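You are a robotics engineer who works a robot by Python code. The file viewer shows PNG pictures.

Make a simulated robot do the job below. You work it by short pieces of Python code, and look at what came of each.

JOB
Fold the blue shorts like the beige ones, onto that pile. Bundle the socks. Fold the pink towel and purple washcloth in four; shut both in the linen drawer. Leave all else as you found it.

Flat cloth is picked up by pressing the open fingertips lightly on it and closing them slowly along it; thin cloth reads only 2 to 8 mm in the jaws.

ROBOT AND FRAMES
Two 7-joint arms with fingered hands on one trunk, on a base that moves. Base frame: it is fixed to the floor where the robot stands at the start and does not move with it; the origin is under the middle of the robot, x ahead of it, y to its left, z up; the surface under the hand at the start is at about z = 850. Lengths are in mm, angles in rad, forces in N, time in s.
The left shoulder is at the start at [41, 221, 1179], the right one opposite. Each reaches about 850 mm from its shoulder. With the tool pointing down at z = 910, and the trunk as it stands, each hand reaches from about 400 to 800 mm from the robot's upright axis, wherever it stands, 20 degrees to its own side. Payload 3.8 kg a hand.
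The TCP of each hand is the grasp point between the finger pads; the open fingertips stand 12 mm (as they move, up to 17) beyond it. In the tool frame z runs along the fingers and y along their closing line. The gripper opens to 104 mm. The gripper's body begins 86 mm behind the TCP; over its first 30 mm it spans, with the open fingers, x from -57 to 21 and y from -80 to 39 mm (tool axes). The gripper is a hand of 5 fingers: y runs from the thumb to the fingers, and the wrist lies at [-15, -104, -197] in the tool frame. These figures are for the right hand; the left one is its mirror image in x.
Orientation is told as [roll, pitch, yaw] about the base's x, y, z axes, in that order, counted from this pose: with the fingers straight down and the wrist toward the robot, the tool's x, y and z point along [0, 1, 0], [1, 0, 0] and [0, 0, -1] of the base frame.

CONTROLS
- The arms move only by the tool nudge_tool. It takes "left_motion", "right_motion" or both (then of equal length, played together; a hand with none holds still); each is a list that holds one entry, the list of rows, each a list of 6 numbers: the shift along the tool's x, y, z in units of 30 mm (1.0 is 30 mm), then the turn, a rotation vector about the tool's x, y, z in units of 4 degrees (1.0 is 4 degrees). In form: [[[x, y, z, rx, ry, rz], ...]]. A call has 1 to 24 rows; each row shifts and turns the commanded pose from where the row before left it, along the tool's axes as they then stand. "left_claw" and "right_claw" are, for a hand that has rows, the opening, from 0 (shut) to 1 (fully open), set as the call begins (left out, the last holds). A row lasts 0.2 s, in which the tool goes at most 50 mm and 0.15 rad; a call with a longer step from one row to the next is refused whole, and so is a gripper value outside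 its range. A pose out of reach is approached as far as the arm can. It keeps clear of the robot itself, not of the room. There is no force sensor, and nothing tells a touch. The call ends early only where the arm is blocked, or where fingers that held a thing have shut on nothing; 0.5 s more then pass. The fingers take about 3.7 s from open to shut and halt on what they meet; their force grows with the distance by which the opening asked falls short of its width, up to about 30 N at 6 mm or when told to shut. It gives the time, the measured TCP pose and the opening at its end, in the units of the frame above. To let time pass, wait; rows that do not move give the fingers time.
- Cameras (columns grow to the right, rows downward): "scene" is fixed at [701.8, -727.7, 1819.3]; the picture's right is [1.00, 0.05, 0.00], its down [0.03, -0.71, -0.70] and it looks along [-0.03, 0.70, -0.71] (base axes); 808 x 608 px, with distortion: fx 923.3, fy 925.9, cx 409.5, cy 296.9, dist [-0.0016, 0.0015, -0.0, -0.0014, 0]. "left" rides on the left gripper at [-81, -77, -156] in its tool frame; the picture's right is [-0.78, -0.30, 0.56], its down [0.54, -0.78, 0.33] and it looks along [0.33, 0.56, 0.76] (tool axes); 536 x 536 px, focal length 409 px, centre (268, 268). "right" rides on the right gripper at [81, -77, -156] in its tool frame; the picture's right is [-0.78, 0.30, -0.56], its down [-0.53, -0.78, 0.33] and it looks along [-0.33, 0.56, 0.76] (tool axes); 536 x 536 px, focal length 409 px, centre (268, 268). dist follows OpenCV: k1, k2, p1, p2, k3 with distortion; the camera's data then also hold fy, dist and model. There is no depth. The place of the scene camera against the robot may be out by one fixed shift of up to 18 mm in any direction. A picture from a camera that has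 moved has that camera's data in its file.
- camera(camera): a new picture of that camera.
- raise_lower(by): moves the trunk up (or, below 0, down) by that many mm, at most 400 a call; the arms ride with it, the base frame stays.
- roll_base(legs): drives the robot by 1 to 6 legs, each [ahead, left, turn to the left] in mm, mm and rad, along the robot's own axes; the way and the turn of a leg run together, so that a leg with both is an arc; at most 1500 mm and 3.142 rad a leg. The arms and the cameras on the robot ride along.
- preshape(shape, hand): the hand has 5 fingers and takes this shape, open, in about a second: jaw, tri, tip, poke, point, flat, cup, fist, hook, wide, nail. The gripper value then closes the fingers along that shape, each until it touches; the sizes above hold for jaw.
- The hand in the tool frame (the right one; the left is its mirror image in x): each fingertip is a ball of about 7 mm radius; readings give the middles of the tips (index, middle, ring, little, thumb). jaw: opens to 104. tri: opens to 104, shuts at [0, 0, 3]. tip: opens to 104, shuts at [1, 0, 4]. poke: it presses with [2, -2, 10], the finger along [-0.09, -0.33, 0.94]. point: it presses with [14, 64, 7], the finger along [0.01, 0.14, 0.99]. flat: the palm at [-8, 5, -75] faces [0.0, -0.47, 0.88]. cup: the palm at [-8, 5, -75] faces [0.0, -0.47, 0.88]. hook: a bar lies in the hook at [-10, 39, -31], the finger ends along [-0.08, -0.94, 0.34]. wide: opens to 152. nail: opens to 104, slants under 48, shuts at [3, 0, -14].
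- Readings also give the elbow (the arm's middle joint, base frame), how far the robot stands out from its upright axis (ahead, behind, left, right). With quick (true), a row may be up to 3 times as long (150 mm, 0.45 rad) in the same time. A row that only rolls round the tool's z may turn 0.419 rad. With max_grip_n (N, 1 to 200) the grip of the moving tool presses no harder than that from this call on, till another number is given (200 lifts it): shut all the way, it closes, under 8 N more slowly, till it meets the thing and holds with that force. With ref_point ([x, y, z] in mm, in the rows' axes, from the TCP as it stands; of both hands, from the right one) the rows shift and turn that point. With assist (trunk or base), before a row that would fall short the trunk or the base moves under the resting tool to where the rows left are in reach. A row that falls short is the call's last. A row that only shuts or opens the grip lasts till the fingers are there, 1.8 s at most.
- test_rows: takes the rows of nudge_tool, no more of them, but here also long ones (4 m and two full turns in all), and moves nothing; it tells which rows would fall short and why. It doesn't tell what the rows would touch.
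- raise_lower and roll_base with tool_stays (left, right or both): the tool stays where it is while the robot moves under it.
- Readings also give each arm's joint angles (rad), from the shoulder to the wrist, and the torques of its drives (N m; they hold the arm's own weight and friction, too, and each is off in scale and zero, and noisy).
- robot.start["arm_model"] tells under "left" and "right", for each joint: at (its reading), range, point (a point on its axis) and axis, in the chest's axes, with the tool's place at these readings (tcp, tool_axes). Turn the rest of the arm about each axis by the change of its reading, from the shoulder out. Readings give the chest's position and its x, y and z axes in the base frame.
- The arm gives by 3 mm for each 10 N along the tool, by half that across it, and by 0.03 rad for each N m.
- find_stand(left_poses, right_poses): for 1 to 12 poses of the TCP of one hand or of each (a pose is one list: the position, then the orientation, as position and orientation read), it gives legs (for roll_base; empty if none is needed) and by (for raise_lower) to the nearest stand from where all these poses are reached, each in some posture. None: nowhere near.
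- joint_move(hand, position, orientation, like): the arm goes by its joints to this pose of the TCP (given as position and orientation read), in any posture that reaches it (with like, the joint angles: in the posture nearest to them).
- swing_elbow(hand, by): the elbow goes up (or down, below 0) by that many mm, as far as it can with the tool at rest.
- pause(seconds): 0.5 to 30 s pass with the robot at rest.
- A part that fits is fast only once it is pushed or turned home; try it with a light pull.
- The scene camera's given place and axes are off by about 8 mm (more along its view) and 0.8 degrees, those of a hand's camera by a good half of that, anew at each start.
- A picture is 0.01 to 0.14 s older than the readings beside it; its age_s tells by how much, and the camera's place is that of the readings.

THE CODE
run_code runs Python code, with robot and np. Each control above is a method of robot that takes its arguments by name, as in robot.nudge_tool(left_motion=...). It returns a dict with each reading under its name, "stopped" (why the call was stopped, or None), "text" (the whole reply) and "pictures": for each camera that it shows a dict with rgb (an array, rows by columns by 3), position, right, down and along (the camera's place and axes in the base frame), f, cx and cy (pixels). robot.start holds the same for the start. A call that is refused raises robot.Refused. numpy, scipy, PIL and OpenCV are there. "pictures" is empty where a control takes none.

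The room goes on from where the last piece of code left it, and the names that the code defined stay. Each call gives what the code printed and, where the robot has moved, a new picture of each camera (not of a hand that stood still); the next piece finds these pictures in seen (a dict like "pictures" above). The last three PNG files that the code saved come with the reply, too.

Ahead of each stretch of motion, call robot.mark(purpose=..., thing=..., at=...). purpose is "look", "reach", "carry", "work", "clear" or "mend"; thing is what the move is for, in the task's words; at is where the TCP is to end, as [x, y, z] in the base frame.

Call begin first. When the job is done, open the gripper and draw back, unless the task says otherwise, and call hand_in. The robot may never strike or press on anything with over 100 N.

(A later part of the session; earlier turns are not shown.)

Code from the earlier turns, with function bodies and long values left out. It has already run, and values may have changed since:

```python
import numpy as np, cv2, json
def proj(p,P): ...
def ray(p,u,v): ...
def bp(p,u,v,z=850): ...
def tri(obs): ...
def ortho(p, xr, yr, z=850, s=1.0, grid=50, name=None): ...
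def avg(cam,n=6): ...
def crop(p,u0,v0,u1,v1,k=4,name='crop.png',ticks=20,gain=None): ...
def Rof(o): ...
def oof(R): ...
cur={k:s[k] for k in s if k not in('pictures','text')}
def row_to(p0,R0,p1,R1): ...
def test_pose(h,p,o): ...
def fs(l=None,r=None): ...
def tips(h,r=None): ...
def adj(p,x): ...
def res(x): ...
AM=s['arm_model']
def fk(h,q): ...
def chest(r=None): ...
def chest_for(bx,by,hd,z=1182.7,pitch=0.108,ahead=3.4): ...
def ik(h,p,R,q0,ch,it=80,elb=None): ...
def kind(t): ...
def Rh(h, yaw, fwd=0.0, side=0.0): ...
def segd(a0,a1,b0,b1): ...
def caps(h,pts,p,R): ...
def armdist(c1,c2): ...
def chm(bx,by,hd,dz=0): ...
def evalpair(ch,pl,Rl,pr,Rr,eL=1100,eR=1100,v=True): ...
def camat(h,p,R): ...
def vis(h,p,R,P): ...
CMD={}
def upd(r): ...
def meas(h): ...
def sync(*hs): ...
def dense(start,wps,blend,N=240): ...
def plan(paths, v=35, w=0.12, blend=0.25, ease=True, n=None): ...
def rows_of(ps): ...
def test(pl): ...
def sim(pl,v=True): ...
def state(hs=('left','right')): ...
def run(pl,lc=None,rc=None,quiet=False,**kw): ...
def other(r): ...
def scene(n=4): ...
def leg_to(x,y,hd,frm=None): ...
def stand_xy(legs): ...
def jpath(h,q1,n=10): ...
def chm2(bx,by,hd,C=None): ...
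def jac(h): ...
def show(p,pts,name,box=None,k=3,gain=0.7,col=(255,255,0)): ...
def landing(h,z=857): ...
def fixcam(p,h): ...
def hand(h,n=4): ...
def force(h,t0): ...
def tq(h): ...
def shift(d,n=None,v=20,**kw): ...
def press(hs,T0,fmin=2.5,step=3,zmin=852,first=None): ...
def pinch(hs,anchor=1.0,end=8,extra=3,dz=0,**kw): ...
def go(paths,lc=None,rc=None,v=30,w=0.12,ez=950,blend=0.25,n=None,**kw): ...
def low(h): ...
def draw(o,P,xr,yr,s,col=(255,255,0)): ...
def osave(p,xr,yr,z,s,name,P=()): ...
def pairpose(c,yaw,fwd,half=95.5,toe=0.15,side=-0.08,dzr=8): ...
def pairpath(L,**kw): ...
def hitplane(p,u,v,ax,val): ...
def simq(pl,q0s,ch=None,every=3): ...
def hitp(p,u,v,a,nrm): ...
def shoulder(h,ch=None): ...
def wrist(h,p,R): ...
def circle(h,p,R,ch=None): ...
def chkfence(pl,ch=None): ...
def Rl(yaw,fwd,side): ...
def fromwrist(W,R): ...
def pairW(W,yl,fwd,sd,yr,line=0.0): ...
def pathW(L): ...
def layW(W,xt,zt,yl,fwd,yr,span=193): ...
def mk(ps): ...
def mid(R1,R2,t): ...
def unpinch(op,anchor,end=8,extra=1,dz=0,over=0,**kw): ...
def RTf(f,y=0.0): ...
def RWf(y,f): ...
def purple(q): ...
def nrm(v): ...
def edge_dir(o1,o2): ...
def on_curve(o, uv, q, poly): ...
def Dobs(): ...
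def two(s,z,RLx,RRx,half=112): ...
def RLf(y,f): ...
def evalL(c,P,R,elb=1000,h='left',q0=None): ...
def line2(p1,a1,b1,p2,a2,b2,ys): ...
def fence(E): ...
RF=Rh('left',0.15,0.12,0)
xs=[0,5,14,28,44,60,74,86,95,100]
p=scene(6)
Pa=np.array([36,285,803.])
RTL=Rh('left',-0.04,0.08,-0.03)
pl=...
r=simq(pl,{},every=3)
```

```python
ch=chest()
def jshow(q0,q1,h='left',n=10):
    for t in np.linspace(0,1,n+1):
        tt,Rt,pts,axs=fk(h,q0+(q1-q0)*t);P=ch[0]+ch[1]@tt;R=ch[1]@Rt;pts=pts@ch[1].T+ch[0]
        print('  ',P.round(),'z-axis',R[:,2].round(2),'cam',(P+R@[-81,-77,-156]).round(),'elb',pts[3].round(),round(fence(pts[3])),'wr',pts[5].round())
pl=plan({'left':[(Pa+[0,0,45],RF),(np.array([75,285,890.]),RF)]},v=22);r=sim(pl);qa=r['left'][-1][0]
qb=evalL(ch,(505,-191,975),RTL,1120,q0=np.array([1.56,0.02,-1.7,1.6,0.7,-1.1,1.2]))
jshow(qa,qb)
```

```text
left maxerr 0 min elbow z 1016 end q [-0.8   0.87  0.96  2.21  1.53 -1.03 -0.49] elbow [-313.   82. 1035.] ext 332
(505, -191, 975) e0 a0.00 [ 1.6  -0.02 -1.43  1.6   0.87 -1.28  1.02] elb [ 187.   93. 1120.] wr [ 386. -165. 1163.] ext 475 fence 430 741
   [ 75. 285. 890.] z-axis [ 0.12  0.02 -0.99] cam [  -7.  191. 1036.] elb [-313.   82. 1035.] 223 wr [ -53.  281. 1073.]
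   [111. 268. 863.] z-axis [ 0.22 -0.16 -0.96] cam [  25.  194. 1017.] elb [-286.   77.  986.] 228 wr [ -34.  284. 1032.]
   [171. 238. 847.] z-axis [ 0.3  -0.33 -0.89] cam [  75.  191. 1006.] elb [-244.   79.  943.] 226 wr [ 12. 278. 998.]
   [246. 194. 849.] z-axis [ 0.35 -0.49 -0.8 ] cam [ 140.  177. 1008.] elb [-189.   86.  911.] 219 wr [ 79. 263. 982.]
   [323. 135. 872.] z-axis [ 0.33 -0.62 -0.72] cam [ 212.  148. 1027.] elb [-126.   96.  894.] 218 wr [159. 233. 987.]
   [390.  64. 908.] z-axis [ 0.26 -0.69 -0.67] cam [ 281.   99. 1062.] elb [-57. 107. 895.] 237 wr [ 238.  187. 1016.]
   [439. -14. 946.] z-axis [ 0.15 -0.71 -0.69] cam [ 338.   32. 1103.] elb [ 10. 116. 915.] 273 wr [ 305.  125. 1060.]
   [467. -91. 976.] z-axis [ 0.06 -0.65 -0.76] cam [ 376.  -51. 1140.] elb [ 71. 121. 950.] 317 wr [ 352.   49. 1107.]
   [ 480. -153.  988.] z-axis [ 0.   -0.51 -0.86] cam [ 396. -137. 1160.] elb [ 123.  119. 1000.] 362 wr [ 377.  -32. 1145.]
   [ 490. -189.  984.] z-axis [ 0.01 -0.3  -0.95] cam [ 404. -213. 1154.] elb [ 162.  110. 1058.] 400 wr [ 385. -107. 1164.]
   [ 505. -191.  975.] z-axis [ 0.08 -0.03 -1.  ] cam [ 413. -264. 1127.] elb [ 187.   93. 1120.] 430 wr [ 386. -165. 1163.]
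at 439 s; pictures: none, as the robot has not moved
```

```python
pl=plan({'left':[(Pa+[0,0,45],RF),(np.array([110,280,955.]),RF)]},v=24);r=sim(pl);qa=r['left'][-1][0]
for el in [960]:
    qb=evalL(ch,(505,-191,975),RTL,el,q0=np.array([1.0,0.0,-1.0,1.6,0.7,-1.3,0.6]))
    jshow(qa,qb,n=8)
    sv=CMD['left'];CMD['left']=(np.array([505,-191,975.]),RTL)
    pp=plan({'left':[(np.array([510,-191,868.]),RTL),(np.array([540,-191,1100.]),RTL),(np.array([500,60,1130.]),RTL),(np.array([400,260,1100.]),RTL),(np.array([300,310,1070.]),RTL),(np.array([315,310,900.]),RTL),(np.array([140,310,725.]),RTL)]},v=34,w=0.1);CMD['left']=sv
    r=simq(pp,{'left':qb},every=3);print([(round(fence(l[2][3])),round(fence(l[2][5]))) for l in r['left']][::2])
```

```text
left maxerr 0 min elbow z 1016 end q [-0.75  1.02  1.05  2.25  1.56 -1.11 -0.28] elbow [-297.  122. 1055.] ext 322
(505, -191, 975) e1 a0.00 [ 0.87 -0.37 -0.84  1.6   0.12 -1.63  0.4 ] elb [156. -38. 964.] wr [ 386. -165. 1162.] ext 475 fence 485 741
   [110. 280. 955.] z-axis [ 0.12  0.02 -0.99] cam [  28.  186. 1101.] elb [-297.  122. 1055.] 183 wr [ -18.  276. 1138.]
   [ 94. 295. 893.] z-axis [ 0.12 -0.1  -0.99] cam [  31.  208. 1052.] elb [-284.   96.  999.] 209 wr [ -32.  292. 1078.]
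   [115. 277. 828.] z-axis [ 0.13 -0.24 -0.96] cam [  61.  211. 1000.] elb [-249.   74.  944.] 231 wr [ -11.  291. 1012.]
   [175. 231. 778.] z-axis [ 0.13 -0.39 -0.91] cam [124. 191. 959.] elb [-192.   56.  899.] 249 wr [ 50. 270. 960.]
   [262. 164. 761.] z-axis [ 0.1  -0.49 -0.87] cam [210. 146. 945.] elb [-121.   42.  871.] 271 wr [142. 229. 938.]
   [354.  81. 780.] z-axis [ 0.03 -0.51 -0.86] cam [301.  73. 965.] elb [-42.  28. 865.] 312 wr [243. 164. 956.]
   [431. -11. 831.] z-axis [-0.02 -0.45 -0.89] cam [ 375.  -25. 1014.] elb [ 35.  12. 880.] 368 wr [ 331.   74. 1012.]
   [ 483. -103.  900.] z-axis [-0.02 -0.28 -0.96] cam [ 414. -141. 1075.] elb [104. -10. 916.] 428 wr [ 382.  -38. 1089.]
   [ 505. -190.  974.] z-axis [ 0.08 -0.03 -1.  ] cam [ 413. -263. 1126.] elb [156. -38. 964.] 485 wr [ 386. -165. 1162.]
left 0 [ 505. -191.  975.] e0 [ 0.87 -0.37 -0.84  1.6   0.13 -1.63  0.4 ] elb [156. -38. 964.] ext 475
left 3 [ 509. -191.  902.] e0 [ 0.76 -0.29 -0.91  1.56  0.09 -1.46  0.41] elb [131. -32. 936.] ext 482
left 6 [ 519. -191.  937.] e0 [ 0.84 -0.35 -0.87  1.53  0.12 -1.52  0.4 ] elb [149. -37. 956.] ext 489
left 9 [ 532. -191. 1037.] e1 [ 1.18 -0.37 -0.84  1.44  0.35 -1.63  0.5 ] elb [ 195.  -11. 1031.] ext 507
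left 12 [ 534. -154. 1103.] e0 [ 1.37 -0.33 -0.75  1.39  0.5  -1.69  0.48] elb [ 207.   13. 1078.] ext 515
left 15 [ 519.  -57. 1116.] e0 [ 1.35 -0.15 -0.63  1.49  0.59 -1.74  0.34] elb [ 189.   65. 1070.] ext 497
left 18 [ 502.   41. 1127.] e0 [ 1.35  0.01 -0.51  1.49  0.69 -1.76  0.18] elb [ 167.  109. 1070.] ext 497
left 21 [ 464.  132. 1119.] e0 [ 1.3   0.18 -0.39  1.53  0.78 -1.78  0.03] elb [ 131.  148. 1057.] ext 489
left 24 [ 419.  221. 1106.] e0 [ 1.24  0.34 -0.26  1.51  0.87 -1.78 -0.14] elb [  92.  180. 1048.] ext 493
left 27 [ 352.  284. 1085.] e0 [ 1.12  0.49 -0.12  1.57  0.97 -1.81 -0.27] elb [  41.  201. 1028.] ext 482
left 30 [ 304.  310. 1029.] e0 [ 0.89  0.58  0.01  1.66  1.03 -1.76 -0.36] elb [ -9. 197. 990.] ext 462
left 33 [311. 310. 930.] e0 [ 0.67  0.55  0.03  1.66  0.98 -1.58 -0.47] elb [-35. 169. 948.] ext 462
left 36 [265. 310. 850.] e0 [ 0.39  0.55  0.14  1.72  1.01 -1.45 -0.6 ] elb [-88. 139. 917.] ext 450
left 39 [194. 310. 779.] e0 [ 0.11  0.54  0.3   1.75  1.08 -1.35 -0.79] elb [-145.  100.  902.] ext 444
left 42 [140. 310. 725.] e0 [-0.05  0.51  0.4   1.7   1.15 -1.28 -0.97] elb [-175.   72.  898.] ext 455
[(485, 741), (471, 743), (461, 746), (479, 752), (492, 759), (499, 764), (491, 742), (461, 698), (432, 656), (405, 618), (372, 575), (338, 531), (306, 491), (271, 447), (231, 393), (208, 372), (204, 378), (202, 373), (193, 333), (200, 286), (219, 239), (233, 208)]
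at 439 s; pictures: none, as the robot has not moved
```

```python
P1=np.array([75,285,890.]);q1=sim(plan({'left':[(Pa+[0,0,45],RF),(P1,RF)]},v=24),v=False)['left'][-1][0]
sv=CMD['left'];CMD['left']=(P1,RF)
arc=[(np.array([250,270,950.]),RF),(np.array([430,150,985.]),mid(RF,RTL,0.4)),(np.array([505,-50,985.]),mid(RF,RTL,0.8)),(np.array([510,-191,965.]),RTL),(np.array([510,-191,868.]),RTL)]
pp=plan({'left':arc},v=34,w=0.1);CMD['left']=sv
for el in [1035,960,920]:
    q=evalL(ch,tuple(P1),RF,el,q0=q1)
    r=simq(pp,{'left':q},every=4);print([round(fence(l[2][3])) for l in r['left']])
```

```text
(np.float64(75.0), np.float64(285.0), np.float64(890.0)) e0 a0.00 [-0.8   0.87  0.96  2.21  1.53 -1.03 -0.49] elb [-313.   82. 1035.] wr [ -53.  281. 1073.] ext 332 fence 223 136
left 0 [ 75. 285. 890.] e0 [-0.8   0.87  0.96  2.21  1.53 -1.03 -0.49] elb [-313.   82. 1035.] ext 332
left 4 [179. 276. 926.] e0 [-0.67  1.27  0.79  2.19  1.44 -0.89 -0.08] elb [-262.  174. 1087.] ext 339
left 8 [298. 238. 959.] e0 [-0.66  1.87  0.71  2.07  1.45 -0.63  0.36] elb [-152.  235. 1205.] ext 370
left 12 [408. 164. 981.] e0 [-0.79  2.34  0.85  1.88  1.49 -0.56  0.64] elb [ -28.  225. 1263.] ext 413
left 16 [468.  49. 985.] e17 [-1.07  2.54  1.23  1.81  1.29 -0.79  0.87] elb [  46.  214. 1229.] ext 430
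left 20 [506. -78. 981.] e163 [-1.12  2.54  1.37  1.8   1.15 -0.94  1.11] elb [  50.  215. 1220.] ext 433
left 24 [ 510. -188.  943.] e272 [-1.12  2.54  1.36  1.9   0.97 -1.04  1.42] elb [  50.  216. 1220.] ext 411
left 27 [ 510. -191.  868.] e306 [-1.12  2.54  1.22  1.92  0.78 -0.99  1.59] elb [  49.  217. 1216.] ext 406
[223, 210, 187, 159, 131, 107, 88, 77, 78, 95, 120, 149, 179, 205, 229, 241, 250, 253, 253, 253, 253, 253, 253, 253, 253, 253, 253, 252]
(np.float64(75.0), np.float64(285.0), np.float64(890.0)) e0 a0.00 [-0.46  0.67  0.84  2.21  1.37 -1.31 -0.53] elb [-272.   63.  960.] wr [ -53.  281. 1073.] ext 332 fence 242 136
left 0 [ 75. 285. 890.] e0 [-0.46  0.67  0.84  2.21  1.37 -1.31 -0.53] elb [-272.   63.  960.] ext 332
left 4 [179. 276. 926.] e0 [-0.18  0.98  0.49  2.19  1.27 -1.2  -0.16] elb [-233.  151.  996.] ext 339
left 8 [298. 238. 959.] e0 [ 0.62  1.06 -0.32  2.06  1.14 -1.21  0.16] elb [-136.  218. 1027.] ext 370
left 12 [408. 164. 981.] e0 [ 0.99  0.66 -0.62  1.88  0.91 -1.39  0.27] elb [  -4.  206. 1007.] ext 414
left 16 [468.  49. 985.] e0 [ 1.11  0.37 -0.81  1.81  0.75 -1.46  0.43] elb [  79.  167. 1008.] ext 431
left 20 [506. -78. 981.] e0 [ 1.18  0.08 -0.97  1.68  0.61 -1.49  0.58] elb [ 143.  106. 1015.] ext 458
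left 24 [ 510. -188.  943.] e0 [ 1.15 -0.13 -1.13  1.58  0.47 -1.45  0.72] elb [ 169.   47. 1006.] ext 479
left 27 [ 510. -191.  868.] e0 [ 1.05 -0.09 -1.23  1.53  0.39 -1.31  0.75] elb [150.  46. 978.] ext 489
[242, 231, 209, 182, 154, 127, 104, 92, 101, 121, 148, 178, 208, 234, 256, 277, 299, 322, 345, 367, 386, 403, 421, 436, 440, 434, 428, 426]
(np.float64(75.0), np.float64(285.0), np.float64(890.0)) e0 a0.00 [-0.28  0.53  0.81  2.21  1.26 -1.49 -0.57] elb [-232.   51.  920.] wr [ -53.  281. 1073.] ext 332 fence 254 136
left 0 [ 75. 285. 890.] e0 [-0.28  0.53  0.81  2.21  1.26 -1.49 -0.57] elb [-232.   51.  920.] ext 332
left 4 [179. 276. 926.] e0 [ 0.01  0.73  0.46  2.19  1.13 -1.43 -0.26] elb [-190.  127.  938.] ext 339
left 8 [298. 238. 959.] e0 [ 0.52  0.77 -0.09  2.06  0.98 -1.44  0.02] elb [-99. 184. 963.] ext 370
left 12 [408. 164. 981.] e0 [ 0.88  0.51 -0.45  1.88  0.79 -1.51  0.16] elb [ 15. 177. 973.] ext 414
left 16 [468.  49. 985.] e0 [ 1.    0.26 -0.66  1.81  0.63 -1.55  0.32] elb [ 88. 137. 979.] ext 431
left 20 [506. -78. 981.] e0 [ 1.07 -0.01 -0.85  1.68  0.49 -1.55  0.47] elb [143.  77. 989.] ext 458
left 24 [ 510. -188.  943.] e0 [ 1.03 -0.19 -1.03  1.58  0.35 -1.5   0.61] elb [161.  21. 982.] ext 479
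left 27 [ 510. -191.  868.] e0 [ 0.93 -0.14 -1.12  1.53  0.28 -1.35  0.64] elb [140.  22. 955.] ext 489
[254, 245, 225, 202, 178, 157, 143, 141, 149, 166, 188, 213, 239, 263, 283, 302, 322, 343, 364, 384, 401, 417, 433, 447, 449, 442, 435, 432]
at 439 s; pictures: none, as the robot has not moved
```

```python
robot.mark(purpose='reach',thing='folded pink towel',at=[510,-191,868])
pl=plan({'left':[(Pa,RF),(Pa+[1,0,45],RF),(P1,RF)]},v=22);pl['left']=[pl['left'][0]]+[(Pa,RF)]*2+pl['left'][1:]
run(pl,lc=40)
c=dict(CMD);other(robot.swing_elbow(hand='left',by=float(920-cur['left_elbow'][2])));CMD.update(c)
pl=plan({'left':arc[:3]+[(np.array([508,-180,970.]),RTL),(np.array([510,-191,925.]),RTL)]},v=34,w=0.1)
r=sim(pl);fm=min(fence(l[2][3]) for l in r['left']);print(fm)
if fm>115 and test(pl): run(pl,lc=58)
pL=hand('left',4);osave(pL,(440,740),(-300,-60),872,3,'oL.png',landing('left',872))
```

```text
left [ 75.4 284.4 889.9] d [ 0.4 -0.6 -0.1] ang 0.004 gap 41.0 q [-0.79  0.87  0.95  2.22  1.52 -1.03 -0.48] elb [-314.   83. 1034.]
t 441.0 base [10.9, -252.8, 0.603] chest [19.0, -246.5, 1153.6] trunk [-226.0, 230.0]
left [ 75.4 284.5 889.7] d [0. 0. 0.] ang 0.000 gap 41.0 q [-0.29  0.55  0.81  2.22  1.26 -1.47 -0.56] elb [-238.   52.  923.]
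right [ 681.5 -399.3 1059.1] d [0. 0. 0.] ang 0.000 gap 33.6 q [ 1.57  1.87 -1.24  2.    1.35 -0.89  0.56] elb [ 292. -675. 1166.]
t 442.3 base [11.0, -252.8, 0.603] chest [19.3, -246.4, 1153.5] trunk [-226.0, 230.0]
left maxerr 0 min elbow z 924 end q [ 1.02 -0.18 -1.07  1.56  0.35 -1.46  0.63] elbow [156.  23. 978.] ext 483
135.9316824887173
25 rows: every row is in reach
left [ 510.1 -191.7  924.4] d [ 0.1 -0.7 -0.6] ang 0.006 gap 57.6 q [ 1.39 -0.05 -1.39  1.56  0.68 -1.29  0.95] elb [ 178.   80. 1061.]
t 448.4 base [10.9, -252.8, 0.603] chest [19.3, -246.6, 1153.2] trunk [-226.0, 230.0]
at 448 s; pictures: scene, left, oL.png
```

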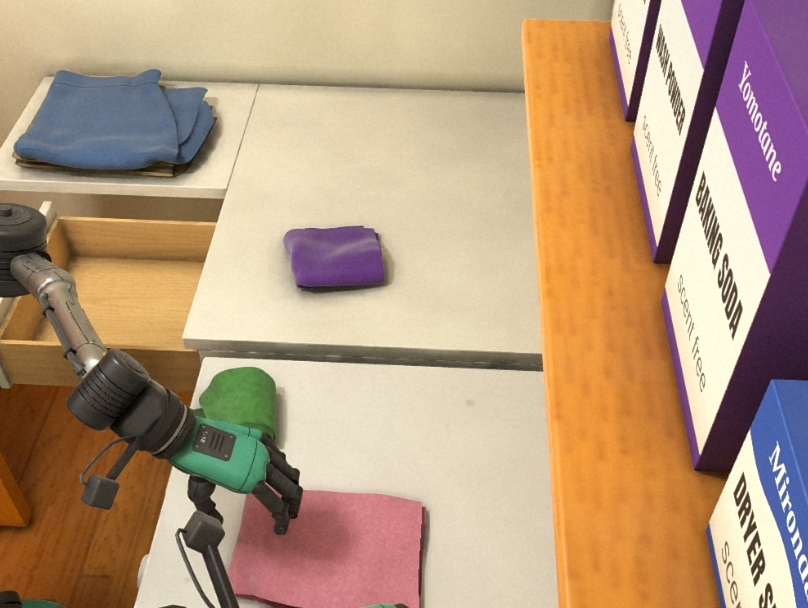

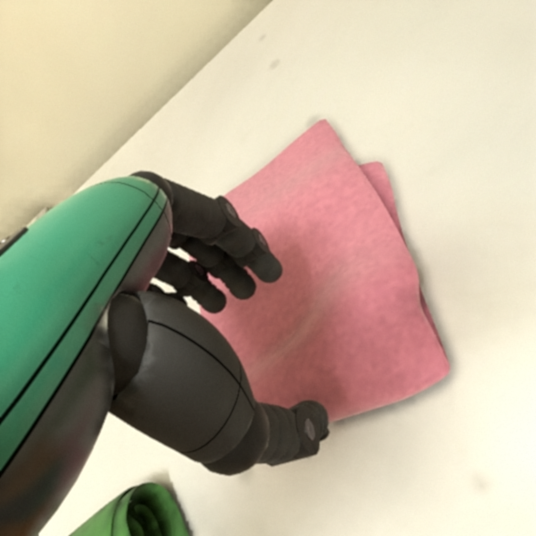

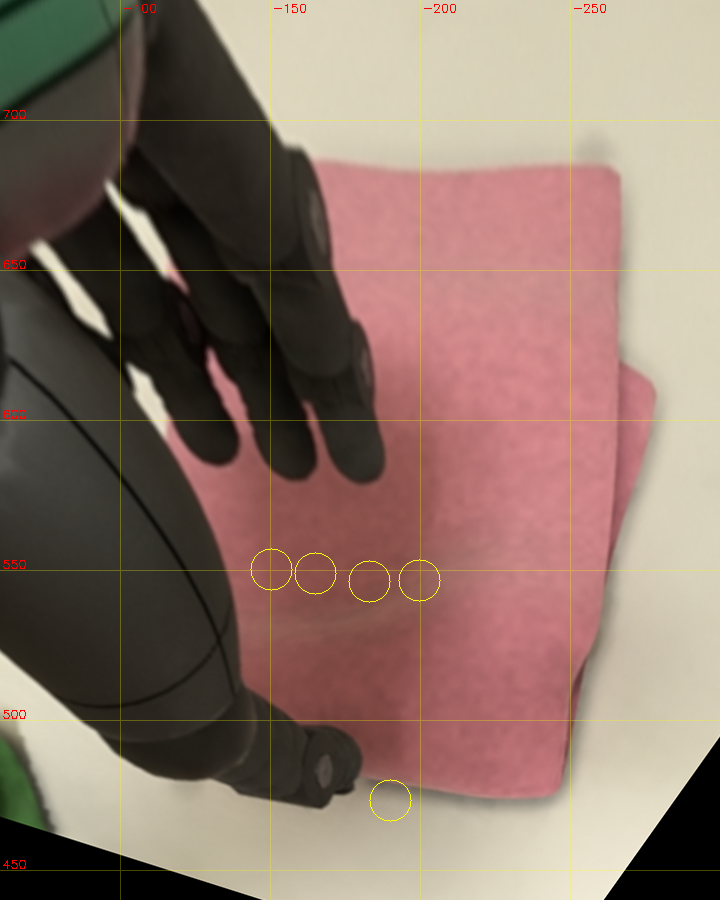

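```python
import inspect
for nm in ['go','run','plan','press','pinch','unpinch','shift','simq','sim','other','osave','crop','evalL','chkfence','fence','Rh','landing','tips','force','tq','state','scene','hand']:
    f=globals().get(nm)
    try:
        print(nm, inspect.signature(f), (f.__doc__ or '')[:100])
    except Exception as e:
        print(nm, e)
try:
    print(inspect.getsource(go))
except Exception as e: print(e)
state()
ps=robot.camera(camera='scene')
pl_=robot.camera(camera='left')
from PIL import Image
Image.fromarray(ps['pictures']['scene']['rgb']).save('s0.png')
Image.fromarray(pl_['pictures']['left']['rgb']).save('l0.png')
```

```text
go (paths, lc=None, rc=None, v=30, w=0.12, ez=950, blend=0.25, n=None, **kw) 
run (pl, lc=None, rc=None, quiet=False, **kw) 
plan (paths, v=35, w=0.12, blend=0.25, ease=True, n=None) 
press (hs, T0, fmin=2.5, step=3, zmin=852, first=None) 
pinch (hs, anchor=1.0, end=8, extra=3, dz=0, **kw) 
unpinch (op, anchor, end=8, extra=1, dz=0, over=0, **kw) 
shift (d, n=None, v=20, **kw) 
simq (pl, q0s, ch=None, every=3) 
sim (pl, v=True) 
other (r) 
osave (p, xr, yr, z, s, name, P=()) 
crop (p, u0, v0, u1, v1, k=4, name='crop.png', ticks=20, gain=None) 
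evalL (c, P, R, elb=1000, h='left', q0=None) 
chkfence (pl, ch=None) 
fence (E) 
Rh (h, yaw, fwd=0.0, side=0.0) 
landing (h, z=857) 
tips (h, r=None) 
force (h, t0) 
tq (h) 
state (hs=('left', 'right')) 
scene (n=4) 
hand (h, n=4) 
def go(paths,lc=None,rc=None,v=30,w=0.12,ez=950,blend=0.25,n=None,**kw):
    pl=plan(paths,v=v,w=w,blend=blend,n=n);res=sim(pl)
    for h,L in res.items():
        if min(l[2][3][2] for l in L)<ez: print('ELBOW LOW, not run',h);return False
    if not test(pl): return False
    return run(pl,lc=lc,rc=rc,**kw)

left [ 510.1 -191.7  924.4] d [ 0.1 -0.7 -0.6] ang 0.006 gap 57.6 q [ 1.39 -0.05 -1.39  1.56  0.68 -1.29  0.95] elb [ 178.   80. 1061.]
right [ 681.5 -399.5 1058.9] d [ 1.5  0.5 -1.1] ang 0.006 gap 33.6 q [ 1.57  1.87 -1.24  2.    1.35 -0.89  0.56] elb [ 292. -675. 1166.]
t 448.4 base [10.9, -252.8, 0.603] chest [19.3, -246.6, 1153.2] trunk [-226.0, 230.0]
at 448 s; pictures: s0.png, l0.png
```

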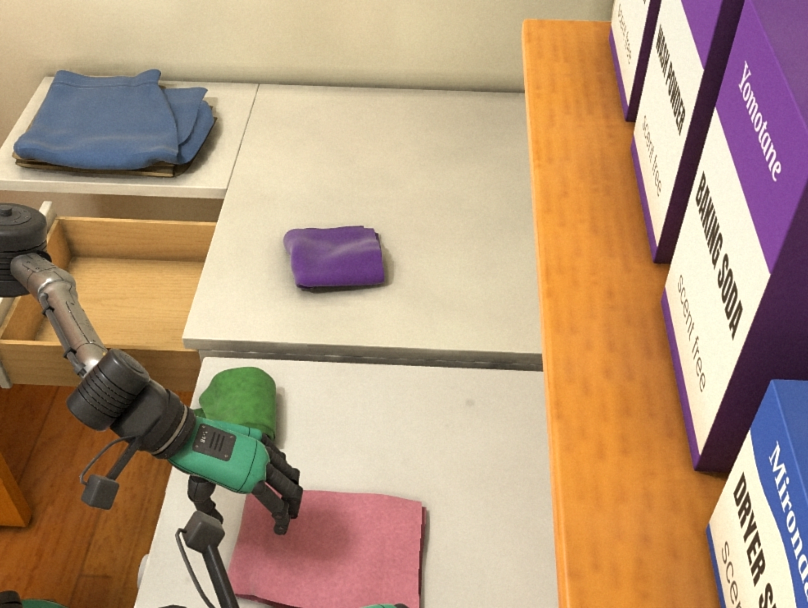

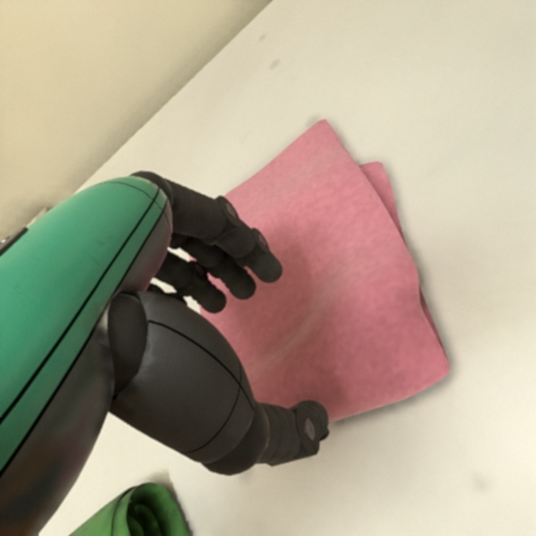

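```python
robot.mark(purpose='reach',thing='pink towel',at=[503,-190,860])
T0={'left':tq('left')}
pl=plan({'left':[(np.array([503,-190,900.]),RTL),(np.array([502,-190,873.]),RTL)]},v=14)
run(pl)
print(force('left',T0['left']).round(1))
press(['left'],T0,fmin=4,step=3,zmin=856)
print(tips('left').round())
```

```text
left [ 502.7 -190.5  872.5] d [ 0.7 -0.5 -0.5] ang 0.007 gap 57.6 q [ 1.36 -0.02 -1.51  1.57  0.63 -1.19  1.03] elb [ 171.   87. 1050.]
t 449.9 base [10.9, -252.8, 0.603] chest [19.5, -246.3, 1153.1] trunk [-226.0, 230.0]
[ 2.1 -0.4 -0.7]
left z 870.0 F [ 3.1 -2.1  1. ] dz 0.7 [3.7 3.6 2.8]
left z 867.0 F [-0.1  0.1  5. ] dz 1.8 [3.7 3.6 2.8]
[[ 539. -199.  869.]
 [ 539. -182.  868.]
 [ 541. -164.  871.]
 [ 543. -150.  883.]
 [ 466. -189.  863.]]
at 451 s; pictures: scene, left
```

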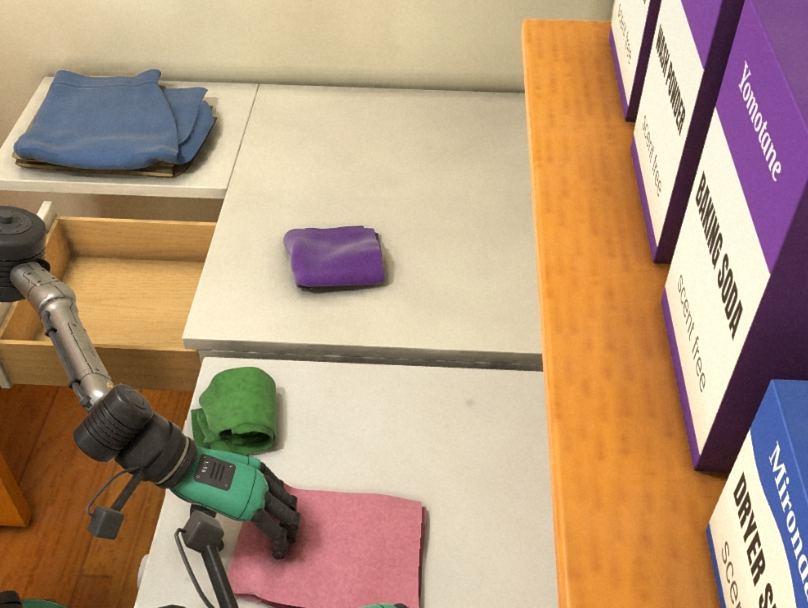

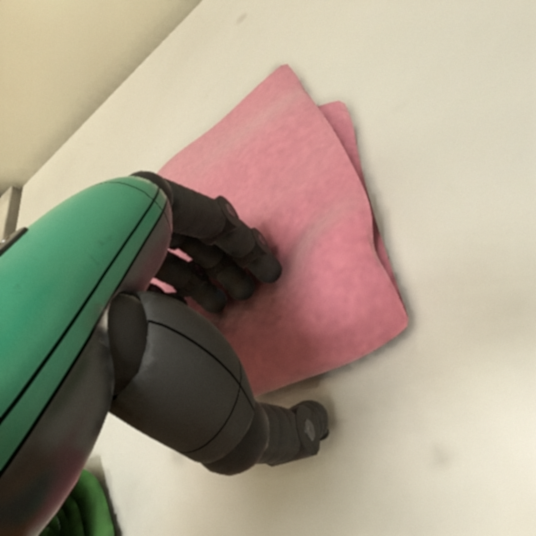

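```python
robot.mark(purpose='reach',thing='pink towel',at=[514,-191,864])
pinch(['left'],anchor=-0.5,end=12,dz=-3,max_grip_n=14)
print(force('left',T0['left']).round(1)); print(tips('left').round())
```

```text
left [ 514.1 -190.5  869.9] d [ 0.7 -0.   5.9] ang 0.014 gap 15.4 q [ 1.36 -0.04 -1.51  1.51  0.63 -1.16  1.01] elb [ 174.   80. 1049.]
t 453.8 base [10.9, -252.8, 0.603] chest [18.6, -246.3, 1152.8] trunk [-226.0, 230.0]
[ 2.4  0.5 10. ]
[[ 526. -197.  867.]
 [ 527. -180.  867.]
 [ 525. -163.  869.]
 [ 524. -148.  881.]
 [ 500. -190.  868.]]
at 454 s; pictures: scene, left
```

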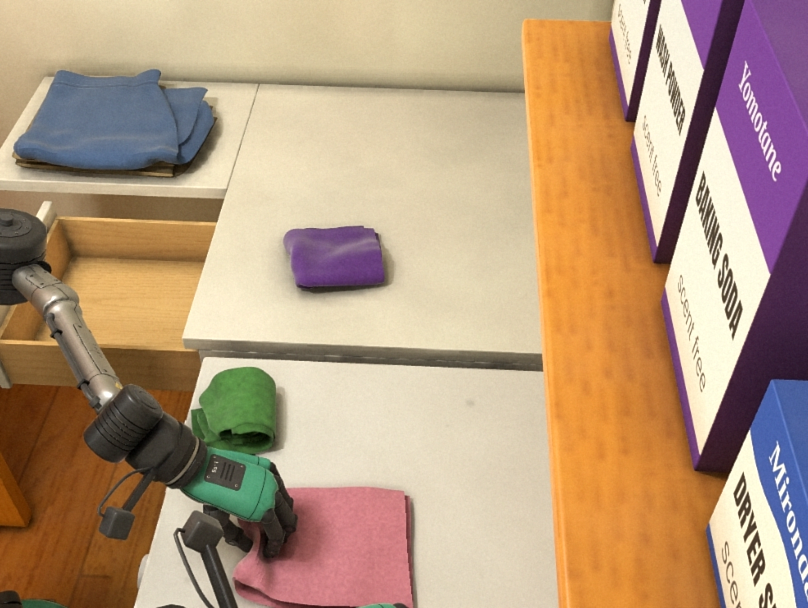

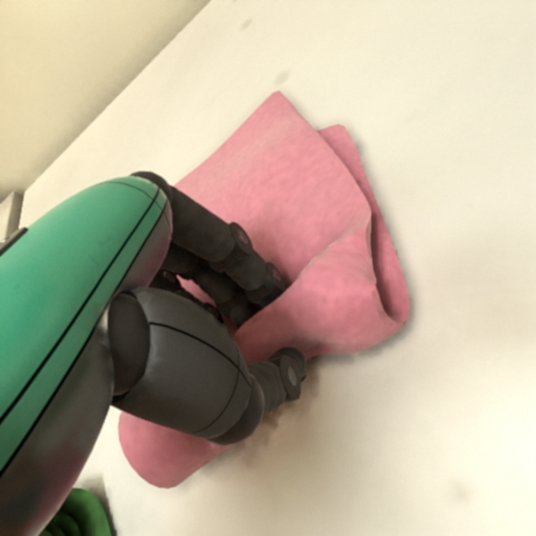

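```python
robot.mark(purpose='carry',thing='pink towel',at=[545,-185,1090])
R1=Rh('left',0.05,0.12,-0.03)
go({'left':[(np.array([522,-190,930.]),RTL),(np.array([545,-185,1090.]),R1)]},v=22,ez=860)
print(cur['left_finger_gap'])
```

```text
left maxerr 0 min elbow z 1048 end q [ 1.71 -0.18 -1.2   1.34  0.89 -1.43  0.89] elbow [ 203.   52. 1158.] ext 523
12 rows: every row is in reach
left [ 544.8 -185.9 1089.8] d [-0.2 -0.9 -0.2] ang 0.006 gap 2.2 q [ 2.   -0.11 -1.5   1.35  1.22 -1.2   1.03] elb [ 187.   63. 1232.]
t 456.7 base [10.9, -252.8, 0.603] chest [19.3, -246.3, 1154.3] trunk [-226.0, 230.0]
2.2
at 457 s; pictures: scene, left
```

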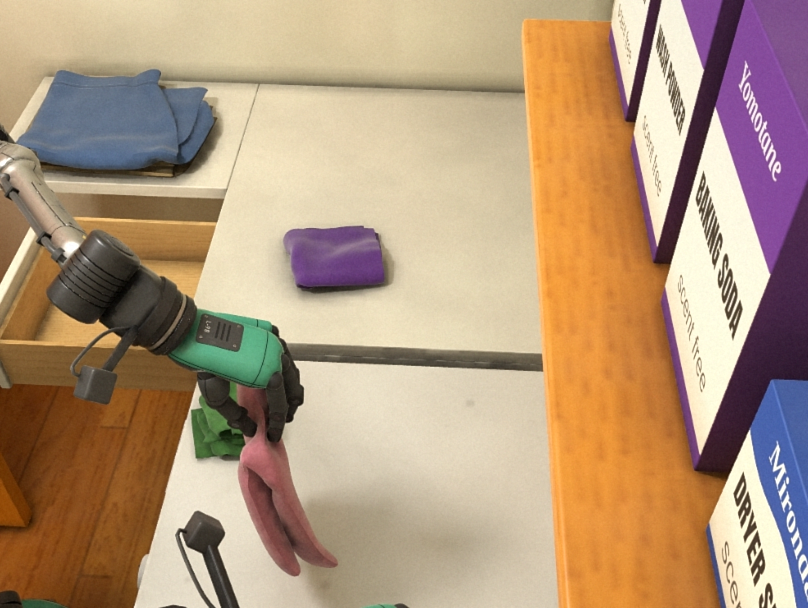

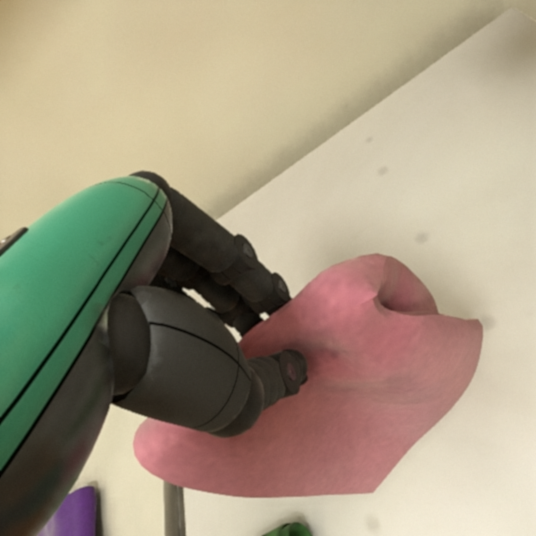

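```python
S=scene();Lc=hand('left')
crop(S,180,340,400,608,k=3,name='c1.png')
Image.fromarray(Lc['rgb']).resize((1072,1072)).save('c2.png')
```

```text
at 460 s; pictures: c1.png, c2.png
```

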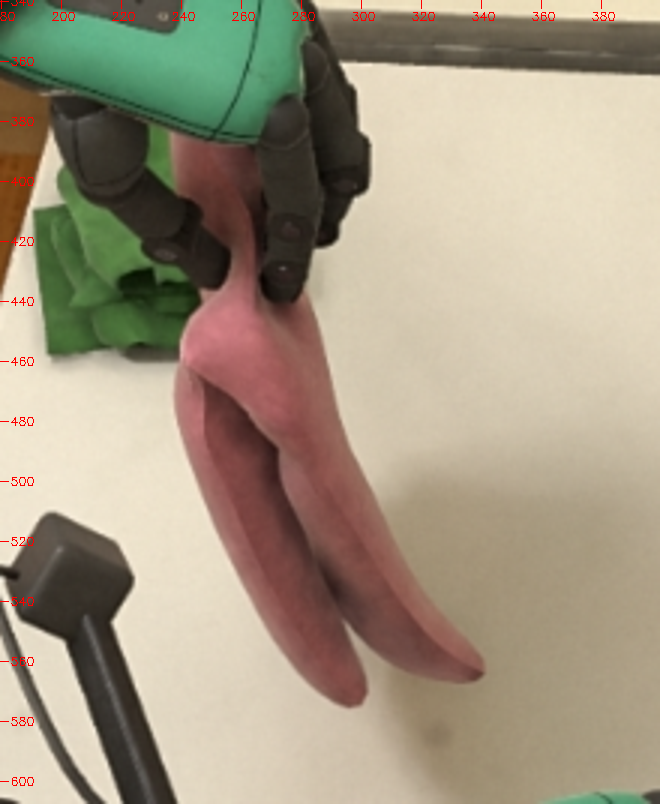

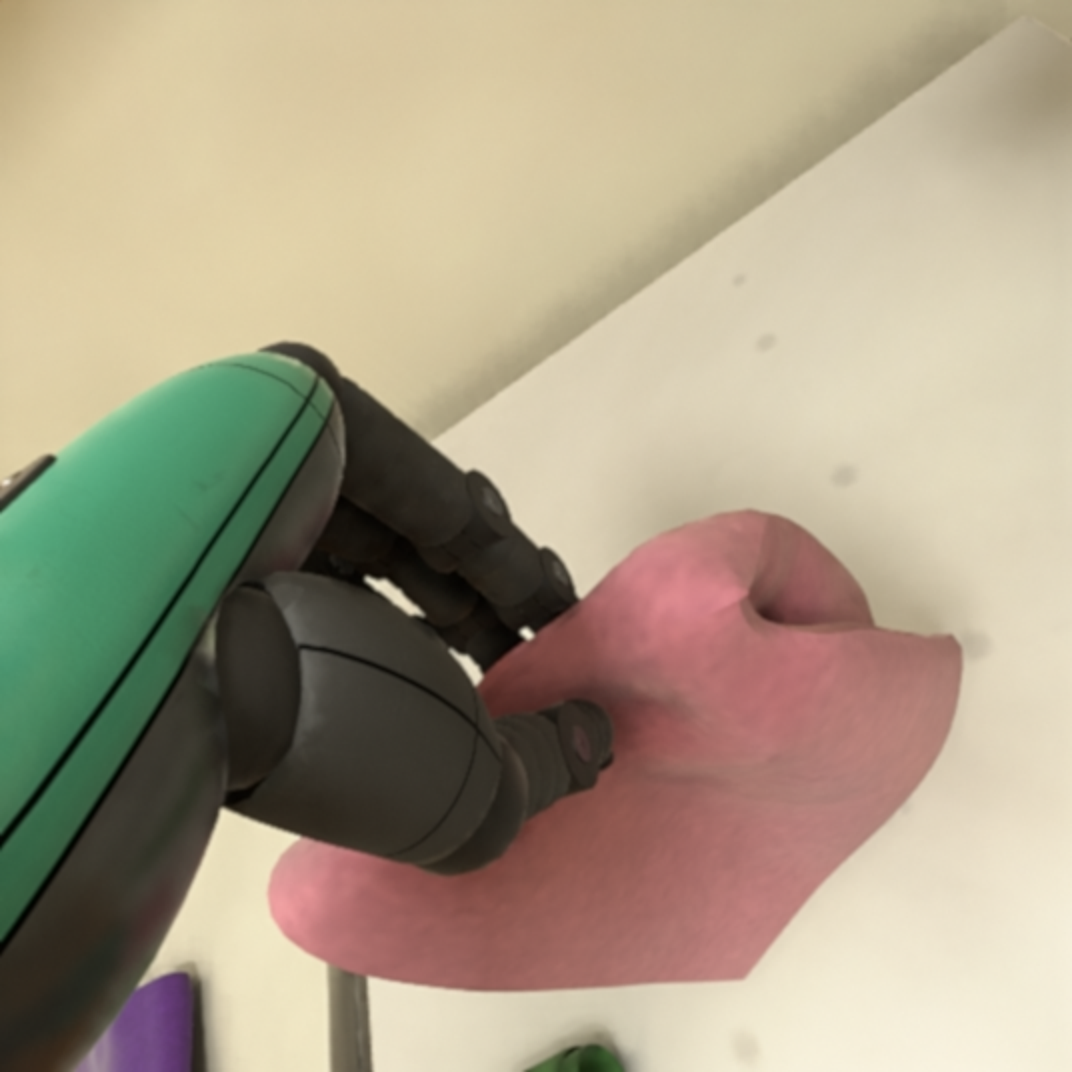

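```python
S=scene(8)
a=Image.open('s0.png').crop((170,350,310,480)).resize((700,650),Image.BICUBIC)
b=Image.fromarray(S['rgb']).crop((170,350,310,480)).resize((700,650),Image.BICUBIC)
im=Image.new('RGB',(1400,650));im.paste(a,(0,0));im.paste(b,(700,0));im.save('c1.png')
Rc=hand('right');Image.fromarray(Rc['rgb']).resize((1072,1072)).save('c2.png')
print(tri([(S,297,574),(Lc,480,319)]))
print(bp(S,191,409,853),bp(S,195,457,853),bp(S,245,457,853))
```

```text
(array([ 570.7, -264.3,  951.5]), array([2.6, 2.6]))
[386.3  14.9 853. ] [407.6 -59.5 853. ] [470.4 -56.1 853. ]
at 460 s; pictures: c1.png, c2.png
```

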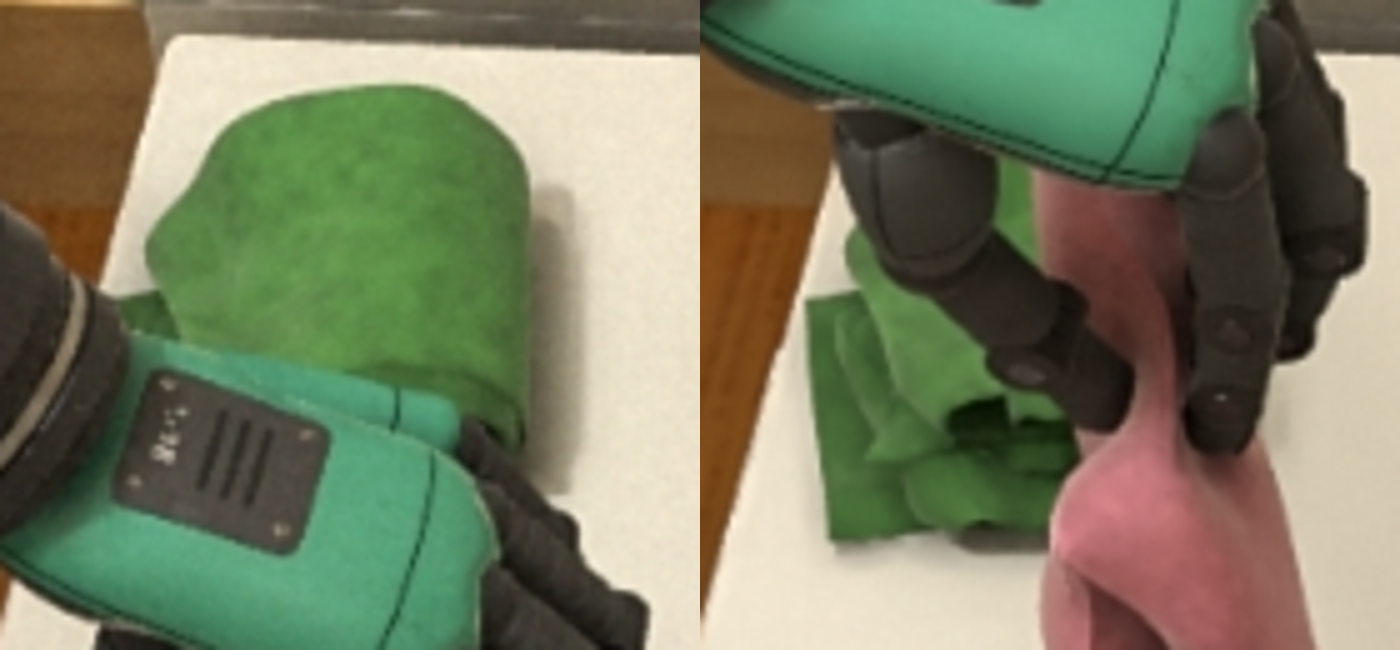

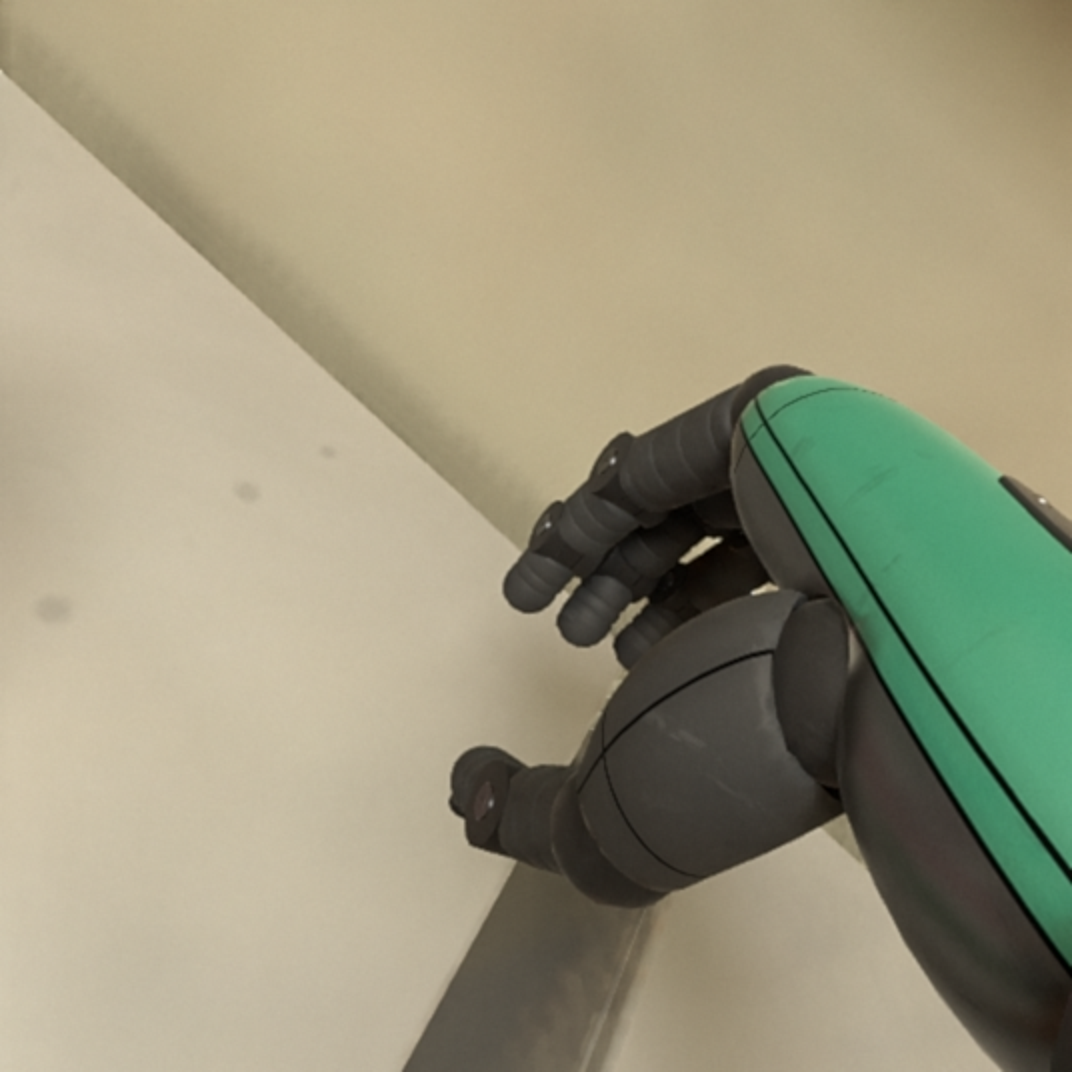

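```python
ch=chest()
print(np.array(AM['left']['range']).round(2).tolist())
for e in (1200,1100,1050,1000,950):
    q=evalL(ch,CMD['left'][0].round(),CMD['left'][1],elb=e)
RD=Rh('left',0.0,0.03,0.0)
wps=[(np.array([520,30,1110.]),Rh('left',0.15,0.15,0)),(np.array([420,230,1090.]),Rh('left',0.12,0.15,0)),(np.array([290,305,1050.]),Rh('left',0.05,0.1,0)),(np.array([258,310,900.]),RD),(np.array([240,310,850.]),RD),(np.array([150,310,725.]),RD)]
pl=plan({'left':wps},v=35)
for e in (1230,1050,960):
    q0=evalL(ch,CMD['left'][0].round(),CMD['left'][1],elb=e)
    r=simq(pl,{'left':q0},every=3)
    print('fence',[round(float(fence(l[2][3]))) for l in r['left']][::3])
```

```text
[[-1.15, 2.97], [-0.4, 2.57], [-2.57, 2.57], [0.03, 2.51], [-2.86, 2.86], [-2.01, 2.01], [-3.0, 3.0]]
[ 545. -185. 1090.] e0 a0.00 [ 1.87 -0.13 -1.36  1.35  1.08 -1.31  0.98] elb [ 196.   62. 1200.] wr [ 417. -170. 1273.] ext 522 fence 453 769
[ 545. -185. 1090.] e0 a0.00 [ 1.46 -0.31 -0.95  1.35  0.57 -1.59  0.71] elb [ 209.   18. 1100.] wr [ 417. -170. 1273.] ext 522 fence 489 769
[ 545. -185. 1090.] e12 a0.02 [ 1.36 -0.37 -0.83  1.35  0.4  -1.65  0.61] elb [ 207.   -1. 1077.] wr [ 419. -163. 1270.] ext 522 fence 499 766
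[ 545. -185. 1090.] e24 a0.04 [ 1.33 -0.37 -0.81  1.35  0.37 -1.66  0.59] elb [ 206.   -2. 1071.] wr [ 422. -154. 1268.] ext 522 fence 499 763
[ 545. -185. 1090.] e32 a0.05 [ 1.32 -0.37 -0.79  1.35  0.34 -1.67  0.57] elb [ 205.   -2. 1067.] wr [ 423. -149. 1266.] ext 521 fence 498 760
[ 545. -185. 1090.] e0 a0.00 [ 1.99 -0.12 -1.49  1.34  1.21 -1.21  1.02] elb [ 188.   62. 1230.] wr [ 417. -170. 1273.] ext 522 fence 447 769
left 0 [ 545. -185. 1090.] e0 [ 1.99 -0.12 -1.49  1.34  1.21 -1.21  1.02] elb [ 188.   62. 1230.] ext 522
left 3 [ 536. -106. 1097.] e0 [ 1.98  0.09 -1.49  1.47  1.22 -1.21  0.97] elb [ 160.  115. 1229.] ext 500
left 6 [ 524.   -3. 1107.] e0 [ 1.97  0.32 -1.48  1.54  1.24 -1.18  0.85] elb [ 118.  167. 1224.] ext 487
left 9 [ 489.   93. 1104.] e0 [ 1.93  0.57 -1.47  1.63  1.29 -1.14  0.68] elb [  59.  213. 1209.] ext 468
left 12 [ 442.  186. 1094.] e0 [ 1.88  0.82 -1.44  1.67  1.4  -1.08  0.44] elb [  -5.  240. 1191.] ext 462
left 15 [ 374.  256. 1076.] e0 [ 1.83  1.06 -1.41  1.71  1.54 -1.05  0.18] elb [ -74.  250. 1174.] ext 451
left 18 [ 292.  303. 1044.] e0 [ 1.76  1.31 -1.4   1.78  1.69 -1.04 -0.09] elb [-146.  242. 1160.] ext 437
left 21 [268. 308. 945.] e0 [ 1.61  1.38 -1.5   1.82  1.68 -0.87 -0.2 ] elb [-165.  237. 1143.] ext 429
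left 24 [236. 310. 847.] e0 [ 1.46  1.42 -1.6   1.8   1.68 -0.65 -0.33] elb [-177.  232. 1130.] ext 432
left 27 [176. 310. 762.] e0 [ 1.3   1.48 -1.71  1.78  1.82 -0.42 -0.59] elb [-198.  223. 1124.] ext 438
left 29 [150. 310. 725.] e0 [ 1.22  1.48 -1.74  1.73  2.   -0.33 -0.81] elb [-200.  221. 1119.] ext 448
fence [447, 396, 334, 263, 193, 125, 75, 72, 74, 82]
[ 545. -185. 1090.] e12 a0.02 [ 1.36 -0.37 -0.83  1.35  0.4  -1.65  0.61] elb [ 207.   -1. 1077.] wr [ 419. -163. 1270.] ext 522 fence 499 766
left 0 [ 545. -185. 1090.] e1 [ 1.38 -0.37 -0.86  1.35  0.44 -1.64  0.63] elb [ 209.   -1. 1082.] ext 522
left 3 [ 536. -106. 1097.] e0 [ 1.35 -0.21 -0.79  1.47  0.47 -1.68  0.56] elb [ 195.   44. 1070.] ext 500
left 6 [ 524.   -3. 1107.] e0 [ 1.33 -0.03 -0.68  1.54  0.53 -1.68  0.45] elb [ 171.   95. 1063.] ext 487
left 9 [ 489.   93. 1104.] e0 [ 1.27  0.17 -0.56  1.63  0.63 -1.68  0.31] elb [ 131.  141. 1047.] ext 468
left 12 [ 442.  186. 1094.] e0 [ 1.19  0.36 -0.41  1.67  0.76 -1.66  0.13] elb [  83.  177. 1034.] ext 462
left 15 [ 374.  256. 1076.] e0 [ 1.06  0.54 -0.24  1.72  0.91 -1.67 -0.04] elb [  26.  201. 1018.] ext 451
left 18 [ 292.  303. 1044.] e0 [ 0.85  0.7  -0.03  1.78  1.08 -1.69 -0.21] elb [-42. 208. 999.] ext 437
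left 21 [268. 308. 945.] e0 [ 0.56  0.72  0.04  1.82  1.07 -1.55 -0.35] elb [-88. 182. 961.] ext 429
left 24 [236. 310. 847.] e0 [ 0.29  0.69  0.12  1.8   1.05 -1.38 -0.5 ] elb [-130.  148.  933.] ext 432
left 27 [176. 310. 762.] e0 [ 0.01  0.65  0.25  1.78  1.1  -1.23 -0.71] elb [-178.  107.  918.] ext 438
left 29 [150. 310. 725.] e0 [-0.07  0.62  0.28  1.73  1.12 -1.16 -0.82] elb [-191.   90.  915.] ext 448
fence [500, 462, 415, 358, 299, 237, 174, 158, 167, 198]
[ 545. -185. 1090.] e30 a0.05 [ 1.32 -0.37 -0.8   1.35  0.35 -1.66  0.57] elb [ 205.   -2. 1068.] wr [ 423. -150. 1266.] ext 522 fence 498 761
left 0 [ 545. -185. 1090.] e2 [ 1.38 -0.37 -0.85  1.35  0.43 -1.64  0.63] elb [ 209.   -1. 1081.] ext 522
left 3 [ 536. -106. 1097.] e0 [ 1.35 -0.21 -0.79  1.47  0.47 -1.68  0.56] elb [ 195.   44. 1070.] ext 500
left 6 [ 524.   -3. 1107.] e0 [ 1.33 -0.03 -0.68  1.54  0.52 -1.68  0.45] elb [ 171.   94. 1063.] ext 487
left 9 [ 489.   93. 1104.] e0 [ 1.26  0.17 -0.55  1.63  0.62 -1.68  0.3 ] elb [ 132.  141. 1047.] ext 468
left 12 [ 442.  186. 1094.] e0 [ 1.19  0.35 -0.4   1.67  0.76 -1.66  0.13] elb [  84.  177. 1033.] ext 462
left 15 [ 374.  256. 1076.] e0 [ 1.06  0.53 -0.24  1.72  0.91 -1.67 -0.04] elb [  26.  200. 1018.] ext 451
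left 18 [ 292.  303. 1044.] e0 [ 0.85  0.7  -0.03  1.78  1.08 -1.69 -0.21] elb [-41. 208. 999.] ext 437
left 21 [268. 308. 945.] e0 [ 0.56  0.71  0.05  1.82  1.07 -1.55 -0.35] elb [-87. 182. 960.] ext 429
left 24 [236. 310. 847.] e0 [ 0.29  0.68  0.12  1.8   1.05 -1.39 -0.51] elb [-129.  148.  932.] ext 432
left 27 [176. 310. 762.] e0 [ 0.01  0.64  0.25  1.78  1.09 -1.23 -0.71] elb [-177.  106.  918.] ext 438
left 29 [150. 310. 725.] e0 [-0.07  0.61  0.29  1.73  1.12 -1.17 -0.82] elb [-190.   90.  914.] ext 448
fence [500, 463, 416, 359, 300, 238, 175, 159, 168, 199]
at 460 s; pictures: none, as the robot has not moved
```

```python
robot.mark(purpose='carry',thing='pink towel to the linen drawer',at=[285,305,1040])
other(robot.swing_elbow(hand='left',by=-125))
wps=[(np.array([520,30,1100.]),Rh('left',0.15,0.15,0)),(np.array([420,220,1085.]),Rh('left',0.12,0.15,0))]
go({'left':wps},v=35,ez=860)
print(cur['left_finger_gap'])
```

```text
left [ 544.9 -185.8 1089.5] d [0. 0. 0.] ang 0.000 gap 2.2 q [ 1.51 -0.29 -0.99  1.35  0.63 -1.57  0.74] elb [ 209.   25. 1109.]
right [ 681.3 -399.4 1059.1] d [0. 0. 0.] ang 0.000 gap 33.6 q [ 1.57  1.88 -1.24  2.    1.35 -0.89  0.56] elb [ 292. -675. 1165.]
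t 461.1 base [10.9, -252.8, 0.603] chest [19.6, -246.3, 1153.1] trunk [-226.0, 230.0]
left maxerr 0 min elbow z 1058 end q [ 1.24  0.61 -0.55  1.67  1.   -1.5   0.17] elbow [  30.  217. 1058.] ext 460
14 rows: every row is in reach
left [ 418.2  219.6 1084.1] d [-1.8 -0.4 -0.9] ang 0.007 gap 2.2 q [ 1.39  0.76 -0.8   1.69  1.15 -1.36  0.26] elb [   1.  237. 1096.]
t 464.5 base [10.9, -252.8, 0.603] chest [19.1, -246.5, 1153.8] trunk [-226.0, 230.0]
2.2
at 465 s; pictures: scene, left
```

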